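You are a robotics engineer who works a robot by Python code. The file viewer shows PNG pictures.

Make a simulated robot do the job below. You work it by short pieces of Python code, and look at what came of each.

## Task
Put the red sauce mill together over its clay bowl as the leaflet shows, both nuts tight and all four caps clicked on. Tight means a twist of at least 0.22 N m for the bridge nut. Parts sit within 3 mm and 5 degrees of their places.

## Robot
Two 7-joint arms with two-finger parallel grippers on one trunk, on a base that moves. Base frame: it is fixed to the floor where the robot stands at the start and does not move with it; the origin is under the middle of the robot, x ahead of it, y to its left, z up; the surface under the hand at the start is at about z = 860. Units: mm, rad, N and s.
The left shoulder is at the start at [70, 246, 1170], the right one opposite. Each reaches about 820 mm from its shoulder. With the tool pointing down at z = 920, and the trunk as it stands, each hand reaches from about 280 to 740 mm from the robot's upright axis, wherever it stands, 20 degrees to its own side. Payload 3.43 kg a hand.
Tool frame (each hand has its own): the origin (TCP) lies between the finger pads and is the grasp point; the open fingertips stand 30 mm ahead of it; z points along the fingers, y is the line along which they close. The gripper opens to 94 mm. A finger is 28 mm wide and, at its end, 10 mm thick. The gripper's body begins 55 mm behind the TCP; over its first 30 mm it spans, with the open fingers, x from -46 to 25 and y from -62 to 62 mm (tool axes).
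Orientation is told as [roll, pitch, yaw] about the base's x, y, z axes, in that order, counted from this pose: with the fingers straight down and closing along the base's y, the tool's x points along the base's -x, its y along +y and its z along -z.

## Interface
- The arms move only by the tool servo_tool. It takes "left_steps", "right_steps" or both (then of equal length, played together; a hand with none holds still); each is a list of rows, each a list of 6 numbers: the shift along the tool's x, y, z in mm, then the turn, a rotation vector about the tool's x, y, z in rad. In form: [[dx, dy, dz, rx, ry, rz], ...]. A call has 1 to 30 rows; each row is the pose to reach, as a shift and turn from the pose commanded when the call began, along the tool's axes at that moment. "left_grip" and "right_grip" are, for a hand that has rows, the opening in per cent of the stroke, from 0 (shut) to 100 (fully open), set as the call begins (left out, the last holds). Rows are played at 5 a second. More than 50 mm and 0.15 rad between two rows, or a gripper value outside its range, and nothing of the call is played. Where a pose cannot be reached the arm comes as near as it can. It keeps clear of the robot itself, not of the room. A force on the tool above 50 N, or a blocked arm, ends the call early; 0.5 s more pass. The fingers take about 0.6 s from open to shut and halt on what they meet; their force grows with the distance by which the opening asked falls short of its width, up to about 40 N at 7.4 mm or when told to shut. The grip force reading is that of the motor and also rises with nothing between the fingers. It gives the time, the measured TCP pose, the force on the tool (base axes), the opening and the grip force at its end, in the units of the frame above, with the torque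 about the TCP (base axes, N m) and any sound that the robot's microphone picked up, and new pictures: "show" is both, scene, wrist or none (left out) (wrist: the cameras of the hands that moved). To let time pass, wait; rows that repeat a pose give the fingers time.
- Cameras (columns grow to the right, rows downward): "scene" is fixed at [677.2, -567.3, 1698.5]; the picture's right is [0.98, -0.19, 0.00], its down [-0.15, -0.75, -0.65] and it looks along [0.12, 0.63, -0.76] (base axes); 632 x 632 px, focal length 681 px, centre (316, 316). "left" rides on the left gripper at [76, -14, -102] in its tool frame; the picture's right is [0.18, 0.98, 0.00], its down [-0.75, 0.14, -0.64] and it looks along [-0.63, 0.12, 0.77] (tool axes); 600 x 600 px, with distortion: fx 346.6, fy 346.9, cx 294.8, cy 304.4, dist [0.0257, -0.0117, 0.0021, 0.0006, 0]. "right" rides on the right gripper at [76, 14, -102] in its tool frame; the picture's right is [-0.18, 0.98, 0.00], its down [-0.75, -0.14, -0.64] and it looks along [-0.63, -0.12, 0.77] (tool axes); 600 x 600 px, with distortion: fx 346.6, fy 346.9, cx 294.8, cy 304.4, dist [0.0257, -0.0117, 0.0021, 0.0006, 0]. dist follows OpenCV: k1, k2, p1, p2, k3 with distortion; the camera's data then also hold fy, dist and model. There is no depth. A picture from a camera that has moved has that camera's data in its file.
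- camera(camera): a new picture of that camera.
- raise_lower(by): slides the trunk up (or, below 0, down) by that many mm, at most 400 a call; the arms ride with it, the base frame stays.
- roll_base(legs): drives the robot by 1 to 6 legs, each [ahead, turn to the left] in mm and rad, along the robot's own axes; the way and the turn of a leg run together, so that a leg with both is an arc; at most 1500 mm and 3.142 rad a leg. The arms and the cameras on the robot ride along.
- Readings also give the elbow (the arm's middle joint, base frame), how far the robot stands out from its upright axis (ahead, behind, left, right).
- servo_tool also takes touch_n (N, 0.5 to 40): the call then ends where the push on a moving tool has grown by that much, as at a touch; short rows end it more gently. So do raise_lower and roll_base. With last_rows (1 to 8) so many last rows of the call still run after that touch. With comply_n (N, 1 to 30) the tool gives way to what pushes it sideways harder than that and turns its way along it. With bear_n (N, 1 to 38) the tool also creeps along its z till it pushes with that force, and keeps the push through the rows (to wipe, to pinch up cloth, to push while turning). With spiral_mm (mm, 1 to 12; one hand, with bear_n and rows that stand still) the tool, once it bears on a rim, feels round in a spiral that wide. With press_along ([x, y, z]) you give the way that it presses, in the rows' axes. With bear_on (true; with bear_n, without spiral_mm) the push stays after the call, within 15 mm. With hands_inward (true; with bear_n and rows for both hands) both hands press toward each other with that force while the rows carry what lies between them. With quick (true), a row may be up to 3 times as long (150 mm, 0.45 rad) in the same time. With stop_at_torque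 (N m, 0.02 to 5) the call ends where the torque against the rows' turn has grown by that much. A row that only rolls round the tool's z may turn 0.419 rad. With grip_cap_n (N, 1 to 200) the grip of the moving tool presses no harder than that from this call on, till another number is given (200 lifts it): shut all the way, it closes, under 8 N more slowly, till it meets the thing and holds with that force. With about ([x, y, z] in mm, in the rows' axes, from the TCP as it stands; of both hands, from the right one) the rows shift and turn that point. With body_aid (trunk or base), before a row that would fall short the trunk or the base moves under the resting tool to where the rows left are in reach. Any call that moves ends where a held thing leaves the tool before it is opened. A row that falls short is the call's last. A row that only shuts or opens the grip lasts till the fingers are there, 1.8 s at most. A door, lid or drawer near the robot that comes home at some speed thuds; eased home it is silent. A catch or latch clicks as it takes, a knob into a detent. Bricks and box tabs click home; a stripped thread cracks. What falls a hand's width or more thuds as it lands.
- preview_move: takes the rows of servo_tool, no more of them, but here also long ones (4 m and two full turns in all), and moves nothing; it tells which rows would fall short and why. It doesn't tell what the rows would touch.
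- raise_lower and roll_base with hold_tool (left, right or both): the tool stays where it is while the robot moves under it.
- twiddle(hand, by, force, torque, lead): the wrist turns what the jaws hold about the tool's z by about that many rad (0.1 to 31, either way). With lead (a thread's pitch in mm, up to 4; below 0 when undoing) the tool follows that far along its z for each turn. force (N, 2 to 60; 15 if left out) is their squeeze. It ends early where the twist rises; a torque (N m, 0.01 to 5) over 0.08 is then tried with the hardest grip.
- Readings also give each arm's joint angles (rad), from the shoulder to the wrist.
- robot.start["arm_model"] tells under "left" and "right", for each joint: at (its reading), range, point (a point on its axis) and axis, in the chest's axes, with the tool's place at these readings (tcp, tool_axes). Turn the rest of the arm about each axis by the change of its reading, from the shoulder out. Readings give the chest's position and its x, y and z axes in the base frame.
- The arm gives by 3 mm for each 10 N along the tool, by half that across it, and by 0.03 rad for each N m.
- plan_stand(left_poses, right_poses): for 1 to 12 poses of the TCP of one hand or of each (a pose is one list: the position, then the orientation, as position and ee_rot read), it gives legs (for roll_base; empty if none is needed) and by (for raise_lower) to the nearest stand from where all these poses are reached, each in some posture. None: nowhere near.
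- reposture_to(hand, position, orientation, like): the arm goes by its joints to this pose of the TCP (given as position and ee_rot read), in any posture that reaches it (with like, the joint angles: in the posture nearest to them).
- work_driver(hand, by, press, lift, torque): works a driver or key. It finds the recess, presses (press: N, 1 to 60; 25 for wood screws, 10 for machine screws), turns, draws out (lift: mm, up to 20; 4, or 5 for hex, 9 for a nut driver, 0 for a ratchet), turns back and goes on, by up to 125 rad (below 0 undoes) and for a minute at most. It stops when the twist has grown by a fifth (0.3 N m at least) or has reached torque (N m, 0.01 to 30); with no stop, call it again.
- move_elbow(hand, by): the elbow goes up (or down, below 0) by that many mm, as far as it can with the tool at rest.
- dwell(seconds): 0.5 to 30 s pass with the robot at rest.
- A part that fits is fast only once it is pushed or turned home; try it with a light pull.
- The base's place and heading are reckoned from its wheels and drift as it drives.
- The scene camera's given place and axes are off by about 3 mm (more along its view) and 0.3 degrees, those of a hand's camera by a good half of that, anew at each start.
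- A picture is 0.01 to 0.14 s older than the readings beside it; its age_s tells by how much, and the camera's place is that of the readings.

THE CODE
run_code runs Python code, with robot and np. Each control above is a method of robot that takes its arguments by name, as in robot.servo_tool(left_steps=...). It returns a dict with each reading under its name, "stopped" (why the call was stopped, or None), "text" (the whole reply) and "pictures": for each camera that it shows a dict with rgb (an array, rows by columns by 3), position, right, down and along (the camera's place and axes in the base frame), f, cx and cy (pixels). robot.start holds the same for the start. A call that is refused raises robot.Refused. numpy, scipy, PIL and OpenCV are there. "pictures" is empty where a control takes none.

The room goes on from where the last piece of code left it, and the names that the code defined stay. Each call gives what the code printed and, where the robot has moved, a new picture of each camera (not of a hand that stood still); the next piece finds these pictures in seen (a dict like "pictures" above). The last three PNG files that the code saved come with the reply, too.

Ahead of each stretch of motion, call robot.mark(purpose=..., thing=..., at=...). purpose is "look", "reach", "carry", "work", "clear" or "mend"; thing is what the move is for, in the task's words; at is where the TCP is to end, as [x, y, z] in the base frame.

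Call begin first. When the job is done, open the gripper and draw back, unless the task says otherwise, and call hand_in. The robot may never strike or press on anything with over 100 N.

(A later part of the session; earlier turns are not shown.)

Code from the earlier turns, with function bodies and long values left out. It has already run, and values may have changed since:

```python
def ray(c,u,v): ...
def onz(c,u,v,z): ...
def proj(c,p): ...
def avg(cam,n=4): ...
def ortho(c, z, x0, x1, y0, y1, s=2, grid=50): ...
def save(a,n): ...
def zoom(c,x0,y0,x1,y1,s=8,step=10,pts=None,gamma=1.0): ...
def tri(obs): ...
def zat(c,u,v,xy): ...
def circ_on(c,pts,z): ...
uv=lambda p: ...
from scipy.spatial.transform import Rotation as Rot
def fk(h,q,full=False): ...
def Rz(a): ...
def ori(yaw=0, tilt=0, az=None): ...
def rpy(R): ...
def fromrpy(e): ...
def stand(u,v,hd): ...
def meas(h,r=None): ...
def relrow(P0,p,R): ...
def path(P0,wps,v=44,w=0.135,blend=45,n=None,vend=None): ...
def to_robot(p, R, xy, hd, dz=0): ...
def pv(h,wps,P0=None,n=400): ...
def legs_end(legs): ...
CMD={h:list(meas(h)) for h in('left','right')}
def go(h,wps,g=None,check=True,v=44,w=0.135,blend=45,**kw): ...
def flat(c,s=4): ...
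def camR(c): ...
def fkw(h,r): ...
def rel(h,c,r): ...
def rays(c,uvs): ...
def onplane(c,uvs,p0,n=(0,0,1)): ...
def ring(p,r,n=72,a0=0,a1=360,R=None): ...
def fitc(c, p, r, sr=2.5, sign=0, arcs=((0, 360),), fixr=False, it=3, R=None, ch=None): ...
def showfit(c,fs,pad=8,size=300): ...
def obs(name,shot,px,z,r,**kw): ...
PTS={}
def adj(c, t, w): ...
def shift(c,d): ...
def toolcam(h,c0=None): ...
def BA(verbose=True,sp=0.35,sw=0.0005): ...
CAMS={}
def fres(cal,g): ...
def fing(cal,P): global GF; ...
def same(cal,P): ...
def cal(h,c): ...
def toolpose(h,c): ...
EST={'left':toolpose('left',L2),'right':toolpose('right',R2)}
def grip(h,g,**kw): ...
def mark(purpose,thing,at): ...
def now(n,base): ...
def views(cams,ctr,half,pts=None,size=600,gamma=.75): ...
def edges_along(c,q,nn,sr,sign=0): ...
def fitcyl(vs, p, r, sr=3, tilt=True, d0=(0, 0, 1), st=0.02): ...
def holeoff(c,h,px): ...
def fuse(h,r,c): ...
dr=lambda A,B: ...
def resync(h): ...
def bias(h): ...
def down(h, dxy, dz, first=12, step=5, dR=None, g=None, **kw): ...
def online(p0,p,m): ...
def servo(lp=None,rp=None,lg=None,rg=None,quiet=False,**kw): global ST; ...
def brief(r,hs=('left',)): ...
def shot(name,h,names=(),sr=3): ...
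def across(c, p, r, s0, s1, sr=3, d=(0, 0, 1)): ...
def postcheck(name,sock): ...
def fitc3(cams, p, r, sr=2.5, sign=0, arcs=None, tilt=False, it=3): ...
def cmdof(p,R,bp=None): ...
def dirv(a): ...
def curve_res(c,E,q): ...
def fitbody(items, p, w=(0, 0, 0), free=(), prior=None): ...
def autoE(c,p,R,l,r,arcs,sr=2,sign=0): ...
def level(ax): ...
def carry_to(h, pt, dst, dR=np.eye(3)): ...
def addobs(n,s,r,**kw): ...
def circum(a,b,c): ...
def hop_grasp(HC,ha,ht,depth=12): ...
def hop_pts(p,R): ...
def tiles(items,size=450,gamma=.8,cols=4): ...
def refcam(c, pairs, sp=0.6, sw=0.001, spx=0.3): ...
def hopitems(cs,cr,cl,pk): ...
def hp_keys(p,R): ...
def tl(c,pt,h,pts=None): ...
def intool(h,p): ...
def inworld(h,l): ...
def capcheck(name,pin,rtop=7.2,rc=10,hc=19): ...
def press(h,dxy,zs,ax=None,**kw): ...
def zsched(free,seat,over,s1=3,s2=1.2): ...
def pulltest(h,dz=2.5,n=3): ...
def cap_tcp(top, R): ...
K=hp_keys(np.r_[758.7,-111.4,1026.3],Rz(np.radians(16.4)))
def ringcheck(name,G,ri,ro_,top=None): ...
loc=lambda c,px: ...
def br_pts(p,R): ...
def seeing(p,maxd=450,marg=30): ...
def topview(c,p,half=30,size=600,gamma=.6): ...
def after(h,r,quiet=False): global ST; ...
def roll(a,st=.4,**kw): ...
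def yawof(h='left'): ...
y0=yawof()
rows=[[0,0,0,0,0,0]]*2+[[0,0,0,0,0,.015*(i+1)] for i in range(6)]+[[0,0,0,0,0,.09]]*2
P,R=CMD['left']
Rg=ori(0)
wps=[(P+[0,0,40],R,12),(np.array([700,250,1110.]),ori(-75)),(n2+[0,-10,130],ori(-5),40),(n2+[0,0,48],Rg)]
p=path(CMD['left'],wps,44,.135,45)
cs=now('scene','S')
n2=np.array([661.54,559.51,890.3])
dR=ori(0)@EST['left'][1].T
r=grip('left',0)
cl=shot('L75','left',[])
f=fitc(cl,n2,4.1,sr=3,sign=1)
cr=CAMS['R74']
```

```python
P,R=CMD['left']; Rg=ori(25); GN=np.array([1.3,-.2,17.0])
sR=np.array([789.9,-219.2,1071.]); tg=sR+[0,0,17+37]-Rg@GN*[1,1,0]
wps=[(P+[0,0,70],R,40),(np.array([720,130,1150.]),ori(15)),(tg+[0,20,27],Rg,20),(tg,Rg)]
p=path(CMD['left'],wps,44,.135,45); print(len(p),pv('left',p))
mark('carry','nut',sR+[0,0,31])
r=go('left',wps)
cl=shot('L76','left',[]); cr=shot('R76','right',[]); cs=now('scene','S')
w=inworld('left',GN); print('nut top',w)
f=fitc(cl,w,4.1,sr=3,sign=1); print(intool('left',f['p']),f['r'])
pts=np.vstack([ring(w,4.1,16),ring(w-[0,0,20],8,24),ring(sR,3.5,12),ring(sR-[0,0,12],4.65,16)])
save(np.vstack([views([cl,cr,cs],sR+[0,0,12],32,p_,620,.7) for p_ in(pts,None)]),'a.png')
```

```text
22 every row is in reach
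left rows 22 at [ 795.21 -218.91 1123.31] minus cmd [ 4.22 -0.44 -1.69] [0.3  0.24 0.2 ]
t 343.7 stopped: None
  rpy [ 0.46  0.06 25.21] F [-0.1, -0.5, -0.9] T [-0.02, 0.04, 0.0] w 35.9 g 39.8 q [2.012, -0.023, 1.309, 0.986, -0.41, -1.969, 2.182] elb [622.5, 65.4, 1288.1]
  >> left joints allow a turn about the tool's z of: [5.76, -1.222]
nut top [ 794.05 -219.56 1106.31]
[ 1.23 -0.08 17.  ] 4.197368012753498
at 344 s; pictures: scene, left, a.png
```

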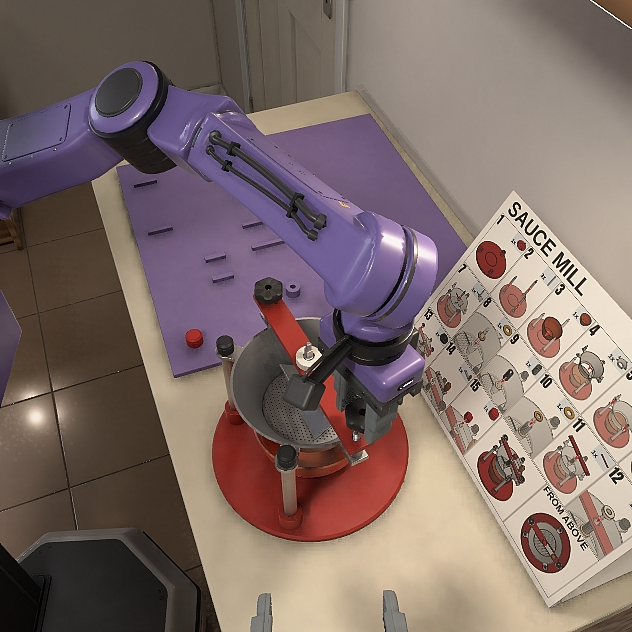

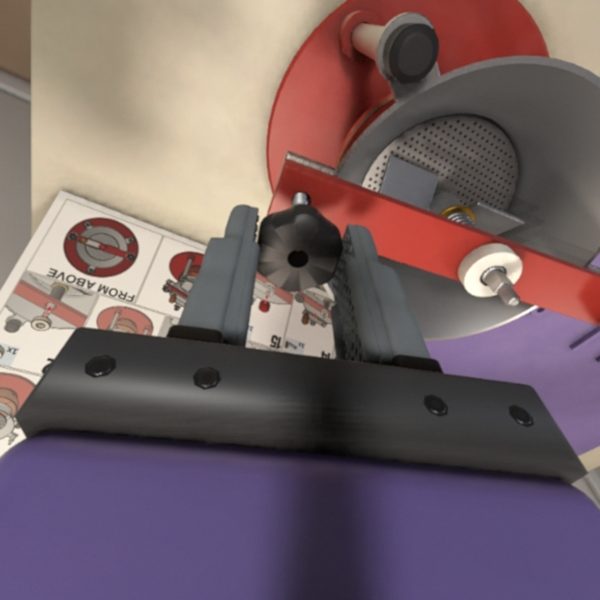

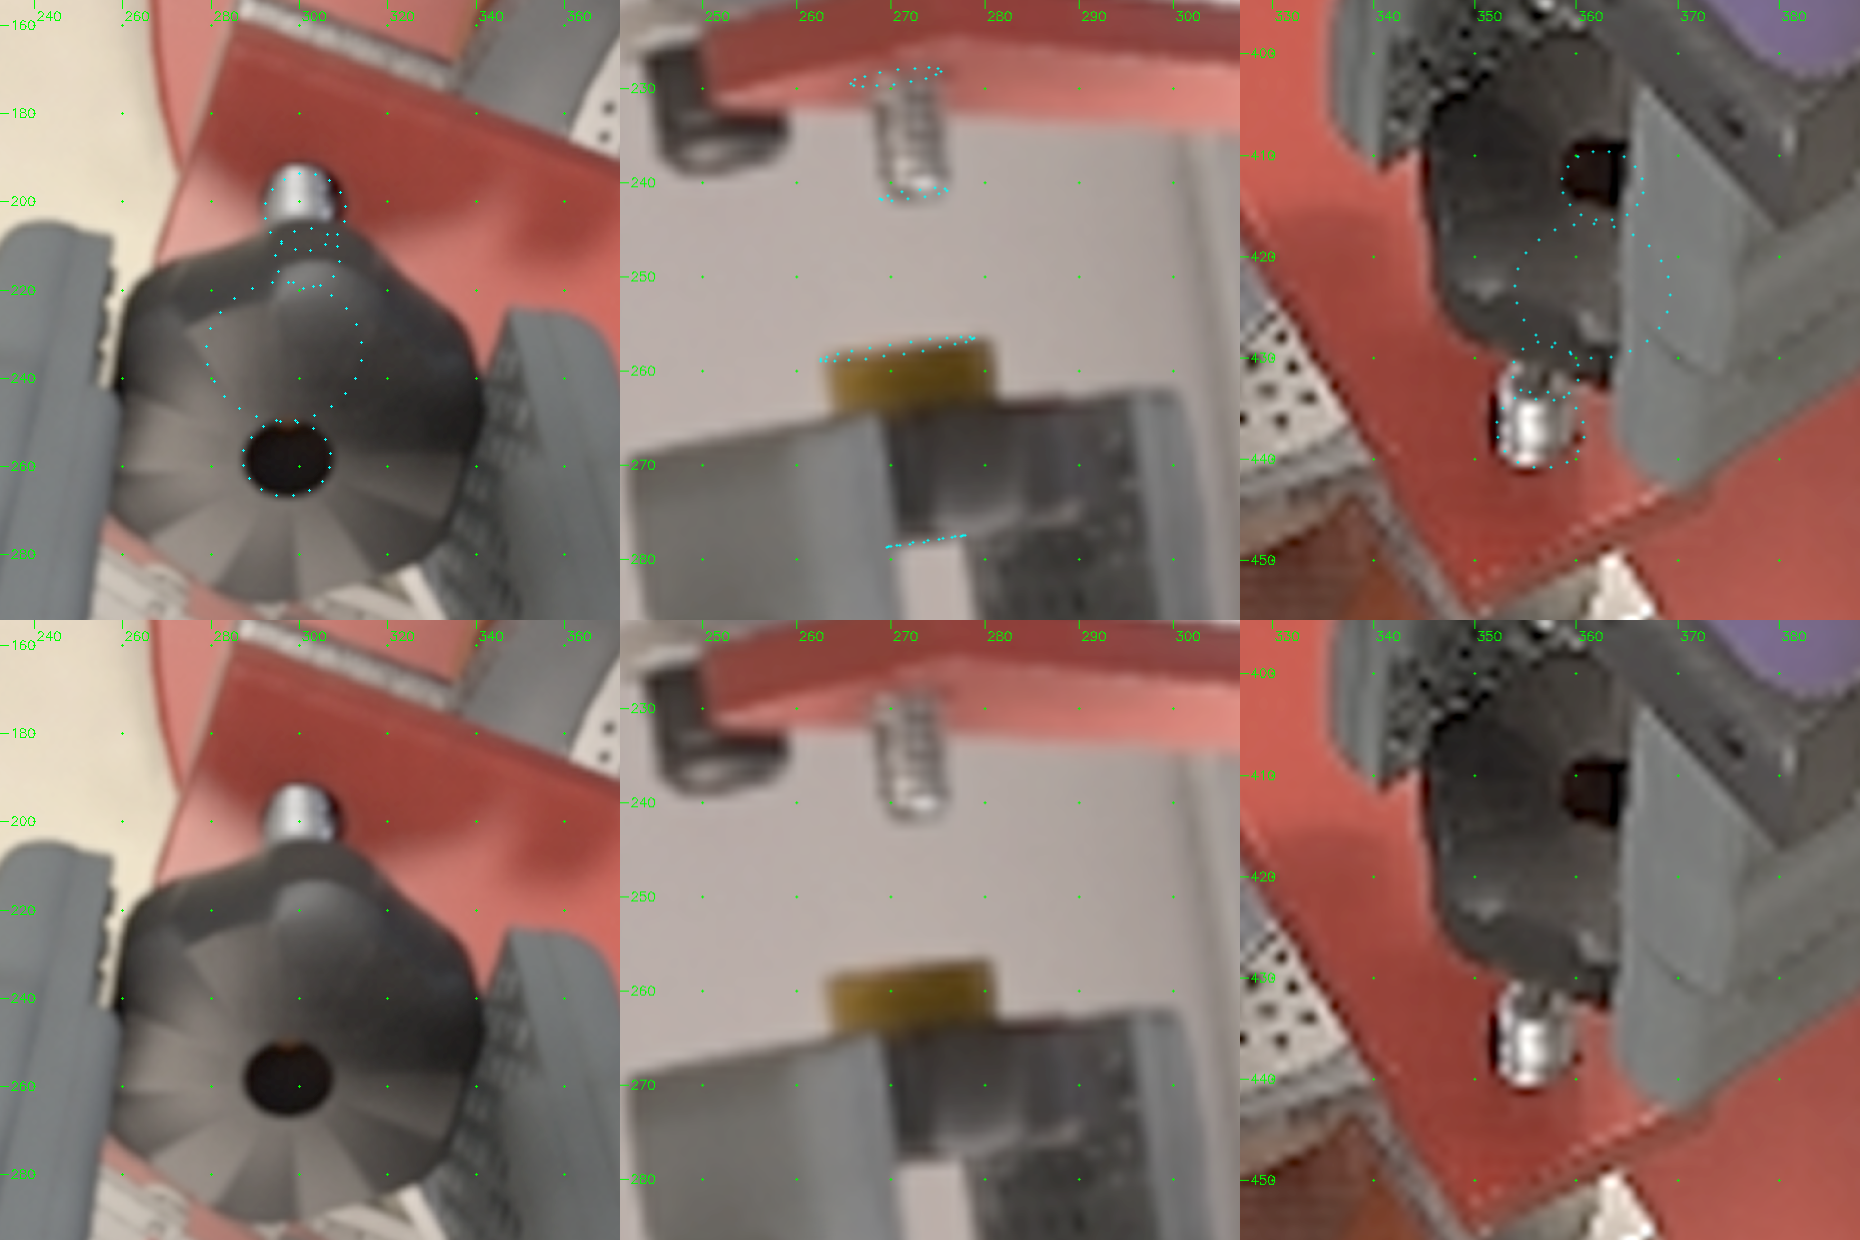

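```python
dR=level(-EST['left'][1][:,2]); P,R=CMD['left']; d=np.array([-3.75,-.5,0])
r=servo(lp=[(P+d*(1 if z>3 else .7)-[0,0,z],dR@R) for z in[2,5,8,11,13,14.5,16,17.5,19,20.5,22,23.5,25]],touch_n=4)
cl=shot('L77','left',[]); cr=shot('R77','right',[]); cs=now('scene','S')
w=inworld('left',GN); print('nut top',w)
pts=np.vstack([ring(w,4.1,16),ring(w-[0,0,20],8,24),ring(sR,3.5,12),ring(sR-[0,0,12],4.65,16)])
save(np.vstack([views([cl,cr,cs],sR+[0,0,2],26,p_,620,.7) for p_ in(pts,None)]),'a.png')
```

```text
left rows 13 at [ 791.63 -219.2  1101.51] minus cmd [ 4.39 -0.23  0.  ] [0.21 0.05 0.12]
t 347.0 stopped: stopped in row 13 (left hand): the force on the tool changed by as much as was asked; the commanded pose now lies on the row's line, as far along as the tool got
  rpy [-0.17 -0.23 25.1 ] F [0.0, 0.2, 0.6] T [0.0, 0.03, -0.01] w 35.9 g 39.3 q [1.984, 0.005, 1.309, 1.058, -0.478, -1.897, 2.182] elb [625.8, 74.6, 1281.1]
  >> left joints allow a turn about the tool's z of: [5.76, -1.222] | heard: pop, pop
nut top [ 790.6  -219.96 1084.51]
at 347 s; pictures: scene, left, a.png
```

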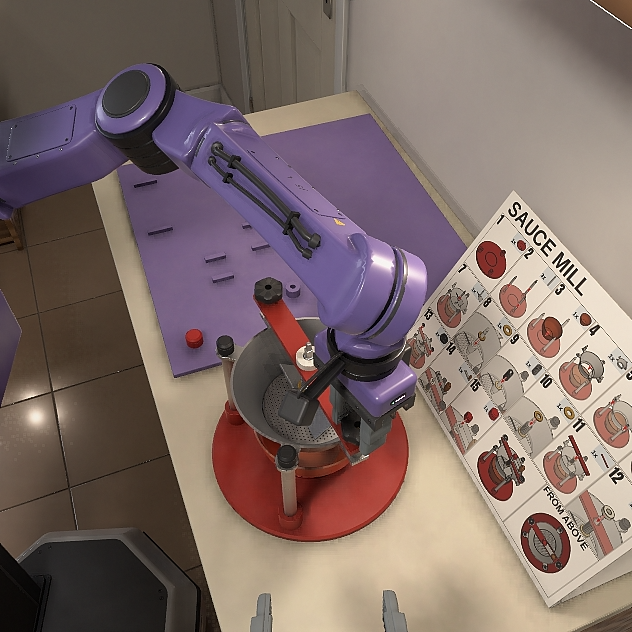

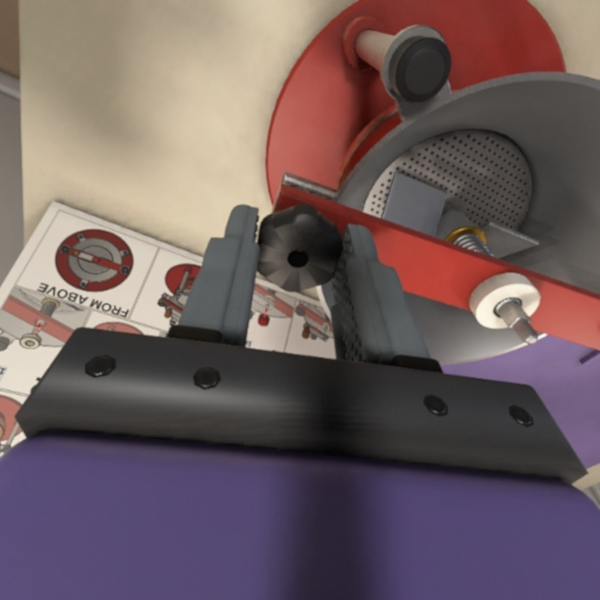

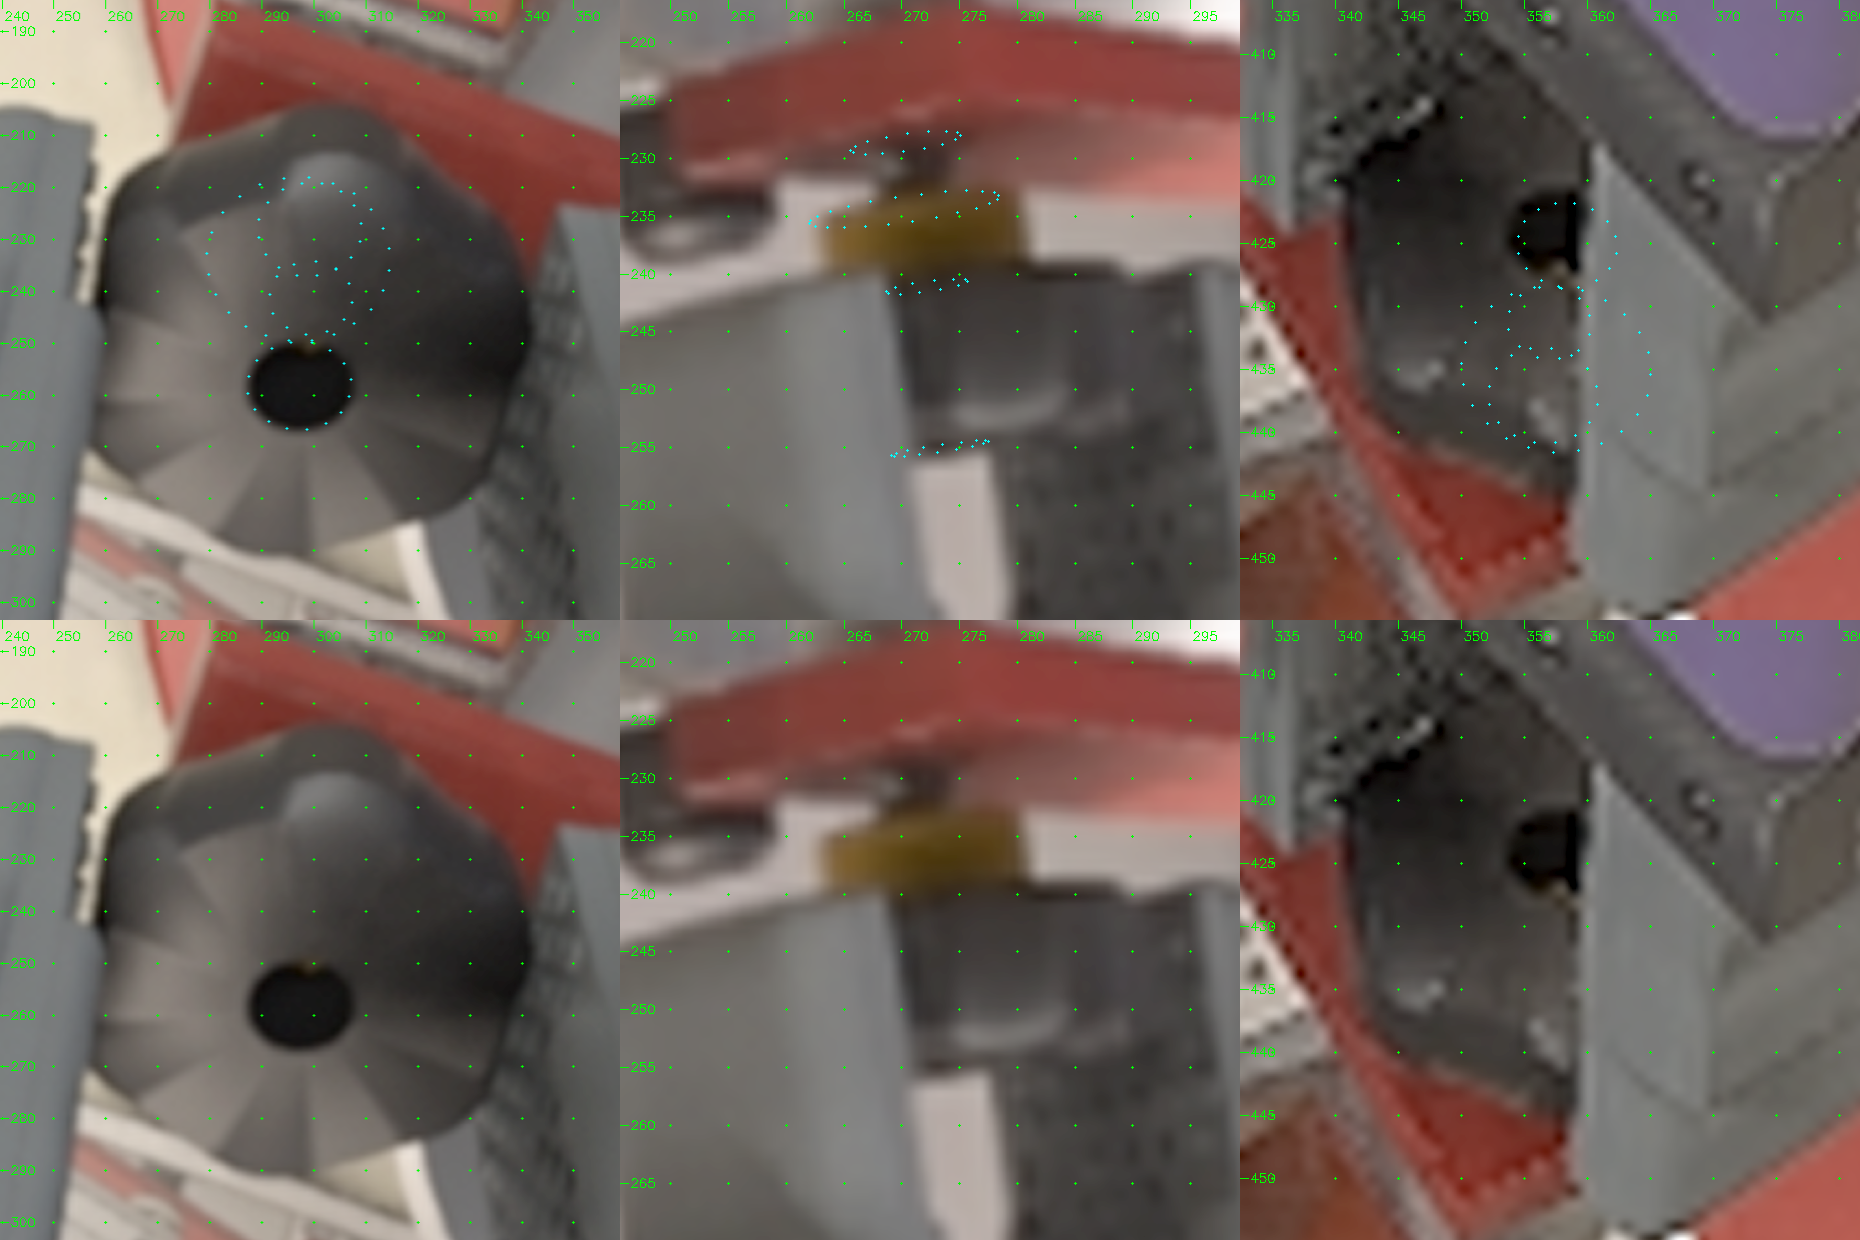

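```python
SOUNDS=['pop']*3+['snap']*3+['pop']*2
def heard(r):
    for l in r['text'].split('\n'):
        if l.startswith('heard'): SOUNDS.extend([s.strip() for s in l.split(':',1)[1].split(',')])
    return {k:SOUNDS.count(k) for k in set(SOUNDS)}
mark('work','nut',sR+[0,0,25])
z0=EST['left'][0][2]
try: r=roll(4.8,bear_n=3,stop_at_torque=.15,about=[1.4,-.1,0])
except robot.Refused as e:
    print('refused',e); r=roll(4.4,st=.148,bear_n=3,stop_at_torque=.15,about=[1.4,-.1,0])
print('sank',z0-EST['left'][0][2],heard(r))
cl=shot('L78','left',[]); cr=shot('R78','right',[]); cs=now('scene','S')
w=inworld('left',GN); print('nut top',w)
f=fitc(cl,w,4.1,sr=3,sign=1); print(intool('left',f['p']),f['r'],f['p'])
save(np.vstack([views([cl,cr,cs],sR+[0,0,2],26,None,620,.7)]),'a.png')
```

```text
left at [ 788.92 -217.71 1100.57]
t 350.0 stopped: None
  rpy [ -0.11   0.   110.24] F [0.8, -0.8, 1.8] T [-0.02, 0.03, -0.02] w 35.9 g 40.9 q [1.566, -0.019, 1.977, 1.072, -0.808, -2.487, -2.196] elb [644.9, 66.6, 1182.5]
  >> left joints allow a turn about the tool's z of: [1.047, -6.109] | heard: pop
sank 0.9421919382871238 {'pop': 6, 'snap': 3}
nut top [ 789.6  -218.85 1083.57]
[ 1.14 -0.06 17.  ] 4.347413430356938 [ 789.41 -218.74 1083.57]
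at 350 s; pictures: scene, left, a.png
```

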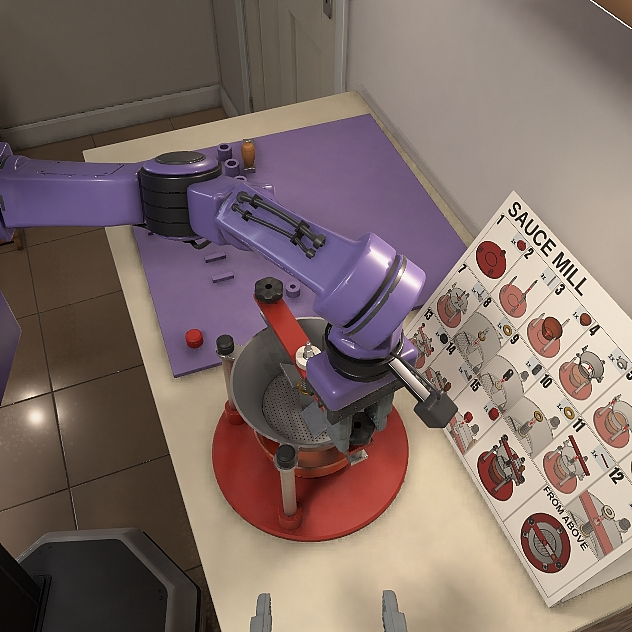

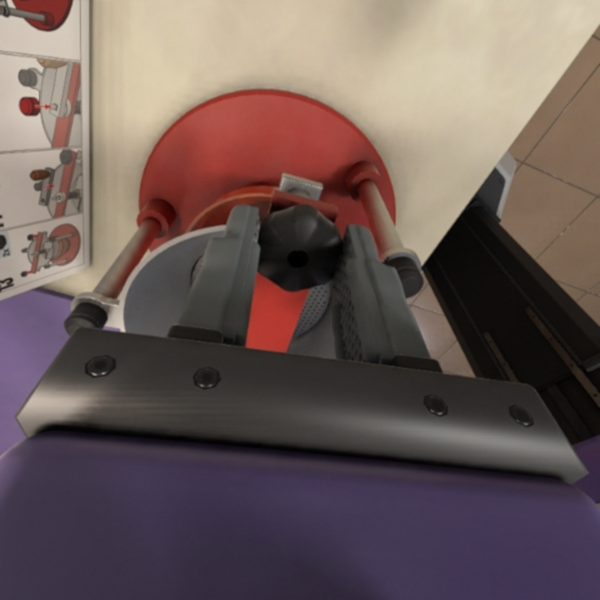

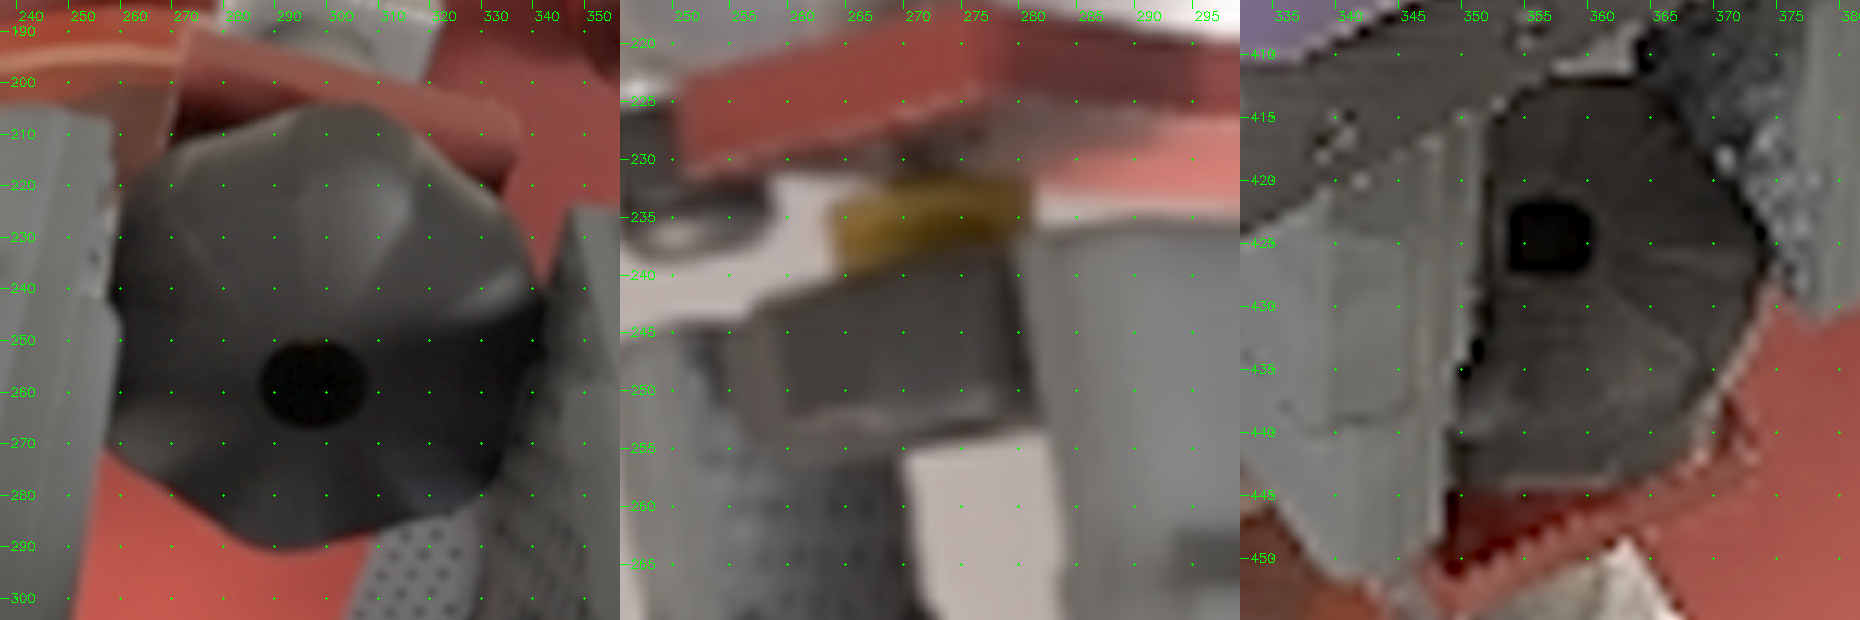

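```python
AX=np.array([789.6,-219.0]); znut=1083.6
def backstroke(a,dst,g=47):
    P,R=EST['left']; d=R.T@(np.array(dst)-P); d=np.clip(d,-2.5,2.5)
    w=R.T@Rot.from_matrix(level(-R[:,2])).as_rotvec(); Lv=Rot.from_rotvec(w)
    n=int(np.ceil(a/.4)); rows=[list(d)+list(w)]+[list(d)+list((Lv*Rot.from_rotvec([0,0,-a*(i+1)/n])).as_rotvec()) for i in range(n)]
    r=robot.servo_tool(left_steps=rows,left_grip=g/.94,show='wrist'); after('left',r,True); return r
def stroke(a=4.8):
    global znut
    r=backstroke(a,np.r_[AX,znut+17.5]); h1=heard(r)
    r=robot.servo_tool(left_steps=[[0]*6],left_grip=0,grip_cap_n=14,show='wrist'); after('left',r,True); heard(r)
    c=shot('Lt','left',[]); f=fitc(c,inworld('left',[0,0,17.5]),4.15,sr=4,sign=1); e=intool('left',f['p']); 
    y0=yawof(); z0=EST['left'][0][2]; q=r['left_joint angles'][6]
    n=int(np.ceil(a/.4)); rows=[[0,0,0,0,0,a*(i+1)/n] for i in range(n)]
    r=robot.servo_tool(left_steps=rows,bear_n=3,stop_at_torque=.12,about=[float(np.clip(e[0],-2,2)),0,0],show='wrist'); after('left',r,True)
    t=(y0-yawof())%360; znut-=1.25*t/360
    print('ecc',e[:2],'r %.2f'%f['r'],'w',r['left_width'],'q7',q,'turned %.0f'%t,'z',round(z0,2),EST['left'][0],'znut %.1f'%znut,'F',r['left_ft_force'],'T',r['left_wrist_torque'],r['stopped'],heard(r))
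    return r
for i in range(3):
    r=stroke()
    if r['stopped']: break
cl=shot('L79','left',[]); cr=shot('R79','right',[]); cs=now('scene','S')
save(np.vstack([views([cl,cr,cs],sR+[0,0,2],26,None,620,.7)]),'a.png')
```

```text
ecc [0.07 0.01] r 4.22 w 36.3 q7 1.929 turned 275 z 1100.89 [ 790.37 -219.4  1099.15] znut 1082.6 F [0.5, 0.1, 2.8] T [0.09, -0.02, 0.06] None {'pop': 6, 'snap': 6}
ecc [-1.23  0.01] r 4.23 w 35.4 q7 1.765 turned 275 z 1099.94 [ 792.1  -219.46 1098.  ] znut 1081.7 F [0.4, -0.8, 2.7] T [0.0, 0.08, 0.07] None {'pop': 9, 'snap': 6}
ecc [-1.79 -0.04] r 4.21 w 35.3 q7 1.728 turned 275 z 1098.38 [ 790.53 -219.9  1098.55] znut 1080.7 F [0.5, -0.7, 2.0] T [0.02, 0.0, 0.03] None {'pop': 12, 'snap': 9}
at 373 s; pictures: scene, left, a.png
```

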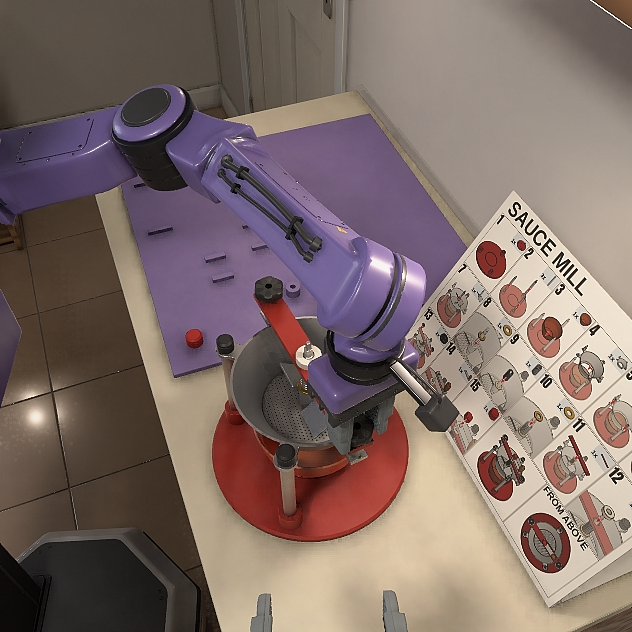

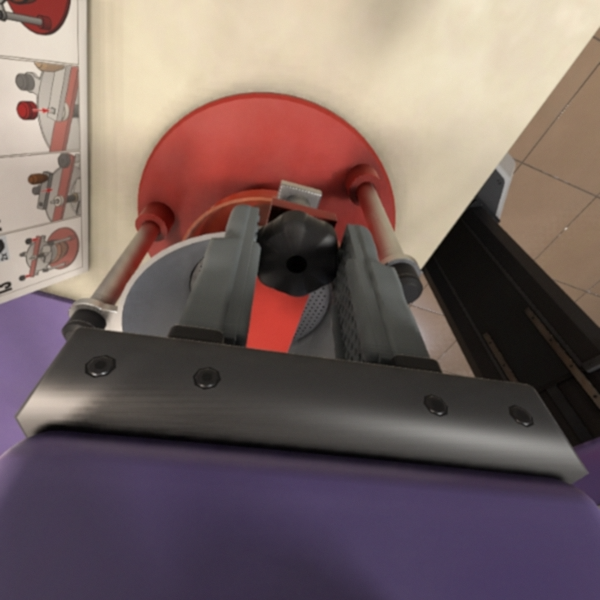

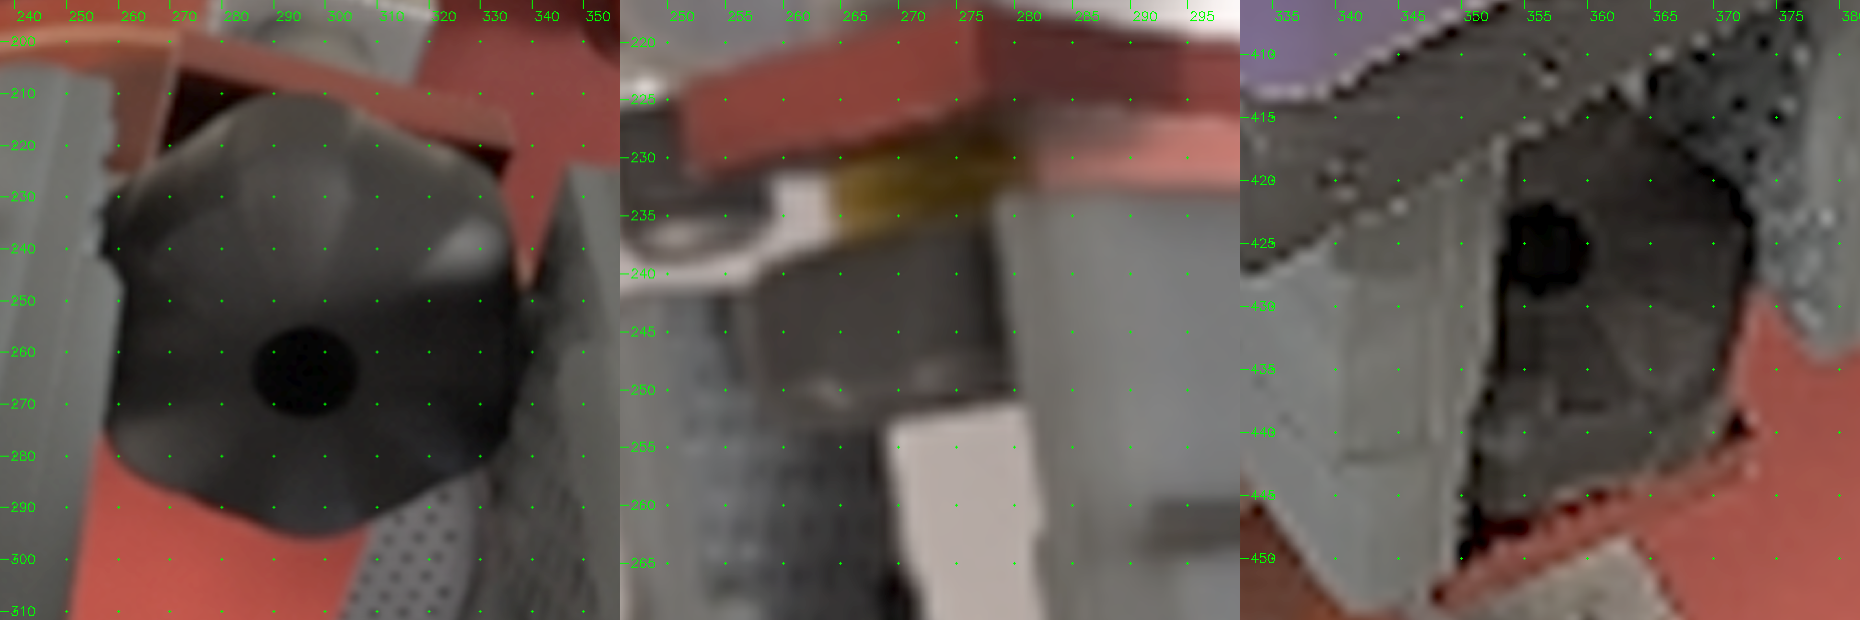

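```python
AX=np.array([790.4,-219.2])
for i in range(3):
    r=stroke()
    if r['stopped']: break
cl=shot('L80','left',[]); cr=shot('R80','right',[]); cs=now('scene','S')
save(np.vstack([views([cl,cr,cs],sR+[0,0,2],26,None,620,.7)]),'a.png')
```

```text
ecc [-0.07  0.14] r 4.28 w 35.8 q7 1.719 turned 275 z 1097.54 [ 790.32 -218.32 1096.12] znut 1079.8 F [-1.2, 0.4, 2.3] T [-0.02, 0.03, 0.01] None {'pop': 12, 'snap': 12}
ecc [-0.33  0.14] r 4.28 w 35.3 q7 1.728 turned 81 z 1095.9 [ 790.34 -218.24 1094.48] znut 1079.5 F [1.5, 0.2, 0.6] T [-0.05, -0.01, -0.1] stopped in row 6 (left hand): the torque grew by the amount asked; the commanded pose is now the measured one {'pop': 15, 'snap': 12}
at 386 s; pictures: scene, left, a.png
```

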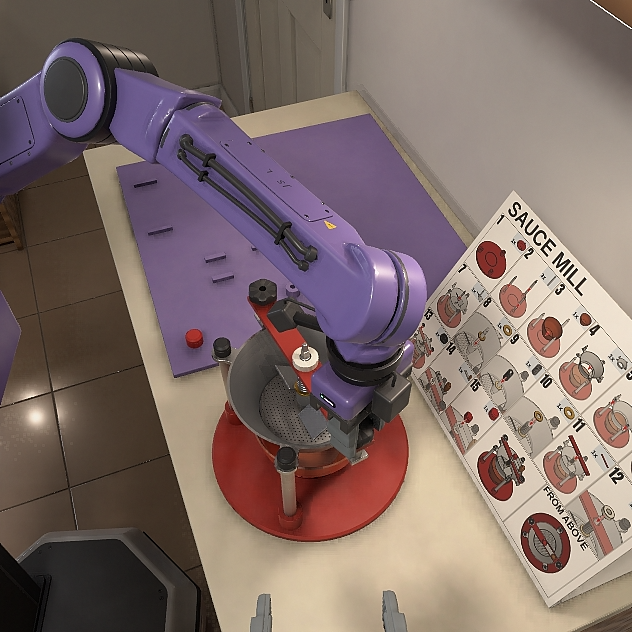

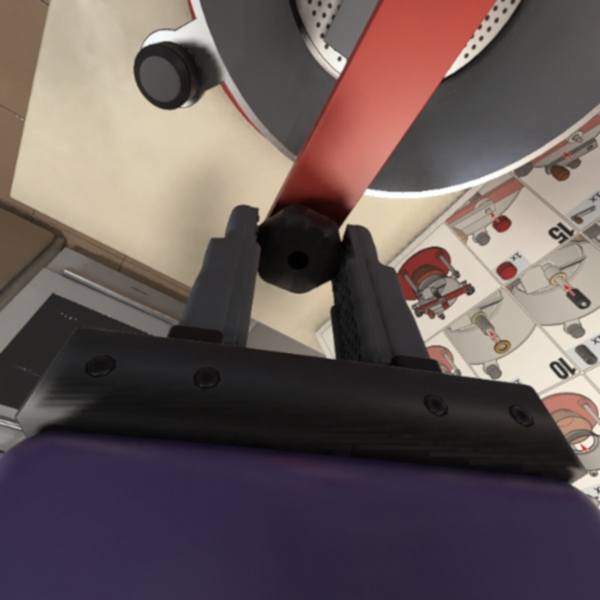

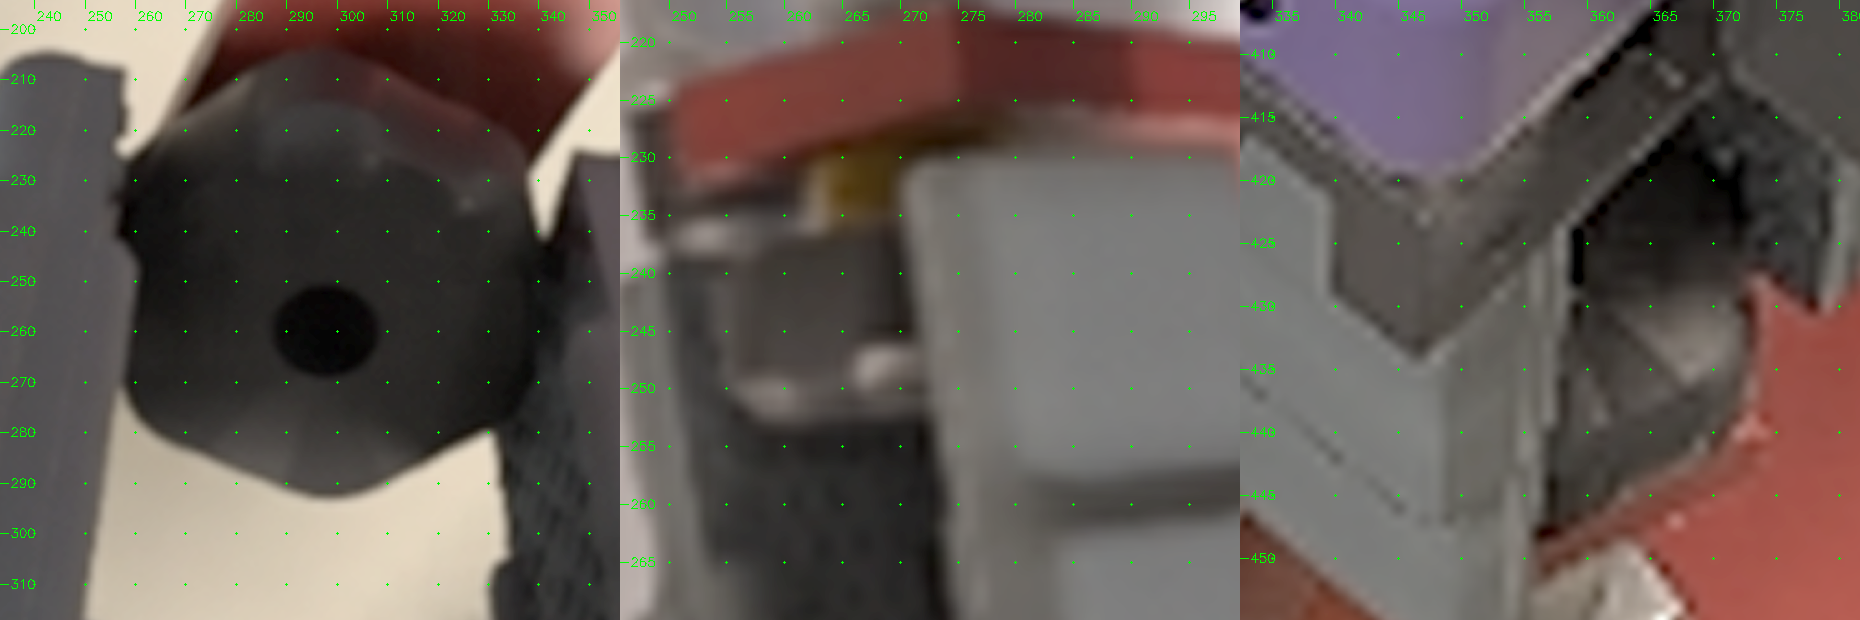

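```python
def tighten(T=.33,st=.02,n=28):
    r=robot.servo_tool(left_steps=[[0]*6],left_grip=0,grip_cap_n=200,show='wrist'); after('left',r,True); heard(r)
    b=np.mean([r['left_wrist_torque'][2]]); print('baseline',r['left_wrist_torque'],r['left_ft_force'],'grip',r['left_grasp_force'])
    y0=yawof(); want=float(np.clip(T-b,.2,.45))
    r=robot.servo_tool(left_steps=[[0,0,0,0,0,st*(i+1)] for i in range(n)],stop_at_torque=want,show='wrist'); after('left',r)
    print('asked growth',want,'turned',(y0-yawof()+180)%360-180,heard(r)); return r
r=tighten()
cl=shot('L81','left',[]); cr=shot('R81','right',[]); cs=now('scene','S')
save(np.hstack([zoom(CAMS[n],230,170,370,320,6,10,None,.5) for n in('L80','L81')]),'a.png')
```

```text
baseline [0.0, 0.01, -0.08] [0.9, -0.1, 0.5] grip 39.4
left at [ 791.3  -219.14 1094.93]
t 393.3 stopped: stopped in row 16 (left hand): the torque grew by the amount asked; the commanded pose is now the measured one
  rpy [ -0.11  -0.34 -71.22] F [-0.2, -1.5, -0.4] T [0.0, 0.01, 0.03] w 34.9 g 38.9 q [2.197, -0.105, 0.923, 1.066, -0.171, -1.648, 0.251] elb [596.1, 51.7, 1322.0]
  >> left joints allow a turn about the tool's z of: [4.189, -1.745] | heard: snap
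asked growth 0.41000000000000003 turned 16.584369493516704 {'pop': 15, 'snap': 13}
at 393 s; pictures: scene, left, a.png
```

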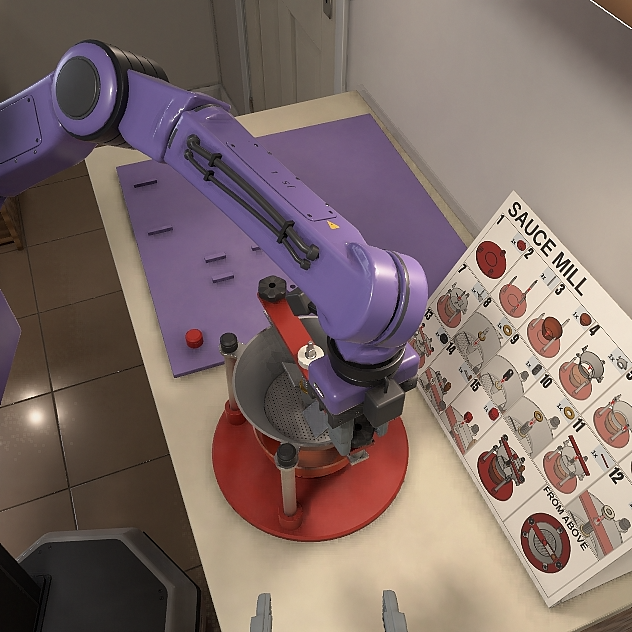

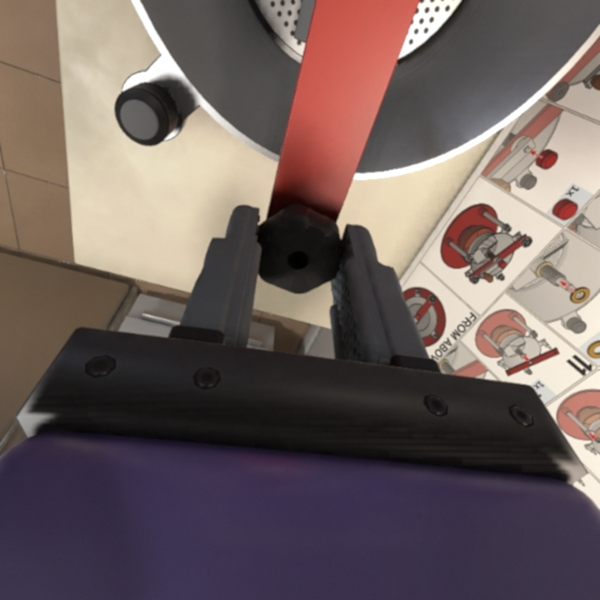

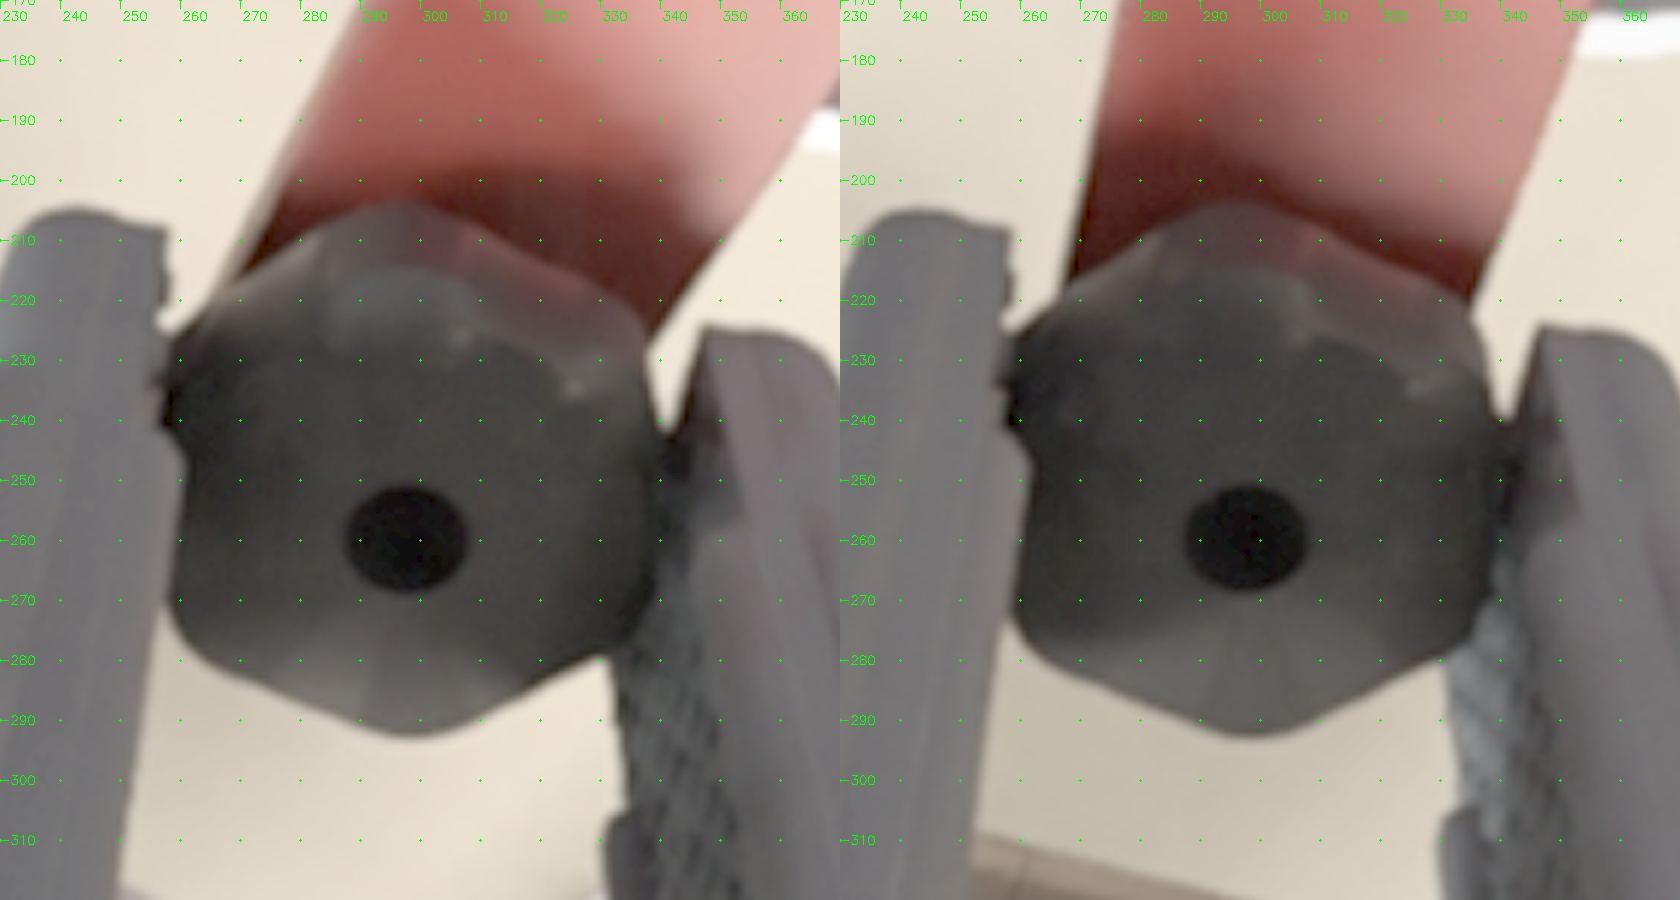

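```python
p1=np.array([731.5,-3.5,1078.8])
f=fitc(cs,p1,4.1,sr=4,sign=1); print(f['p'],f['r'],f['rms'])
save(np.hstack([topview(cs,f['p']),topview(CAMS['L73'],[729,-4.5,1078.8])]),'a.png')
```

```text
[ 733.06   -0.15 1078.8 ] 4.282418870269324 0.12153389051909007
at 393 s; pictures: a.png
```

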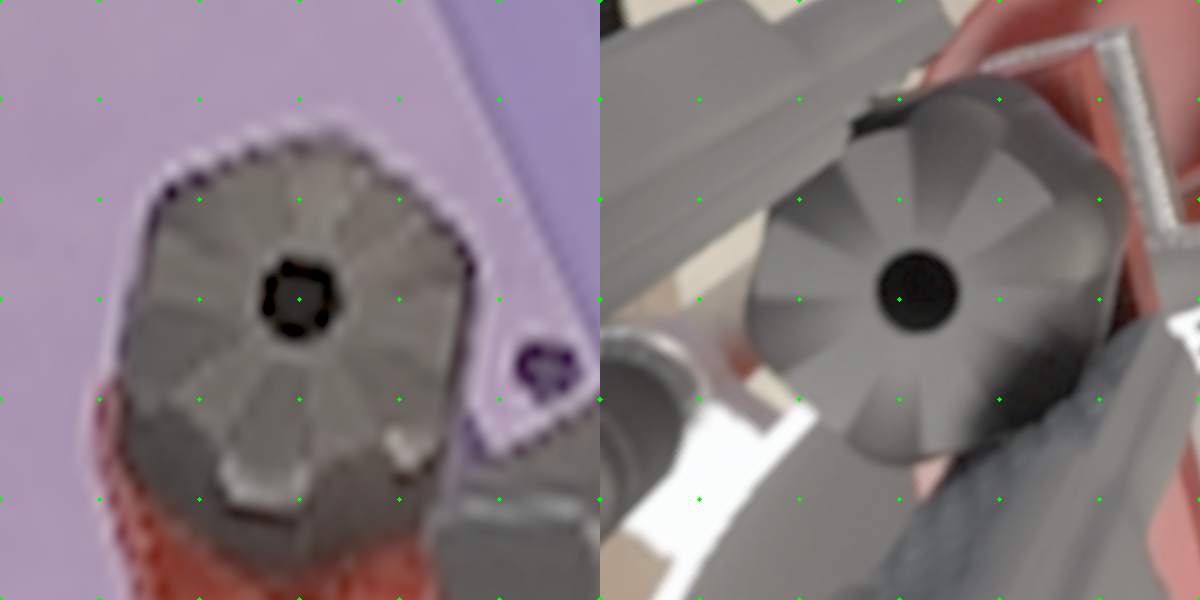

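```python
P,R=CMD['left']
mark('clear','nut',P+[0,0,45])
r=grip('left',50,quiet=True); brief(r); print(heard(r))
Rg=ori(-100); b=bias('left'); print('bias',b[0],np.degrees(Rot.from_matrix(b[1]).as_rotvec()))
resync('left'); P,R=CMD['left']
n1=np.array([728.0,-4.2,1078.8])
mark('reach','nut',n1+[0,0,17.5])
r=go('left',[(P+[0,0,47],R,14),(n1+[4,-14,62],Rg,18),(n1+[0,0,38],Rg)]); print(heard(r))
cl=shot('L82','left',[]); cr=shot('R82','right',[]); cs=now('scene','S')
f=fitc(cl,n1,4.15,sr=6,sign=1); print(f['p'],f['r'],f['rms'],intool('left',f['p']))
save(views([cr,cs],np.array([758,-111,1030.]),150,None,900,.7),'b.png')
save(topview(cl,f['p']),'a.png')
```

```text
t 393.9 stopped: None
  rpy [ -0.11  -0.23 -71.22] F [-0.5, 0.4, -0.2] T [0.01, 0.01, -0.01] w 49.9 g 0.0 q [2.197, -0.103, 0.922, 1.068, -0.171, -1.646, 0.251] elb [595.0, 53.5, 1325.1]
  >> left joints allow a turn about the tool's z of: [4.189, -1.745]
{'pop': 15, 'snap': 13}
bias [ 4.48  0.65 -0.16] [0.26 0.09 0.11]
left rows 8 at [ 728.33   -4.79 1116.01] minus cmd [ 0.33 -0.59 -0.79] [-0.25 -0.14 -0.05]
t 396.1 stopped: None
  rpy [   0.23   -0.23 -100.04] F [0.8, 0.6, -0.4] T [-0.02, -0.02, 0.01] w 49.9 g 0.0 q [2.478, 0.67, 0.915, 1.901, -0.433, -1.646, -0.182] elb [546.5, 275.3, 1352.5]
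  >> left joints allow a turn about the tool's z of: [3.84, -4.014] | heard: snap, snap
{'pop': 15, 'snap': 15}
[ 729.14   -2.51 1078.8 ] 4.208471911788903 0.09118306947524597 [ 2.53  0.28 37.2 ]
at 396 s; pictures: scene, left, b.png, a.png
```

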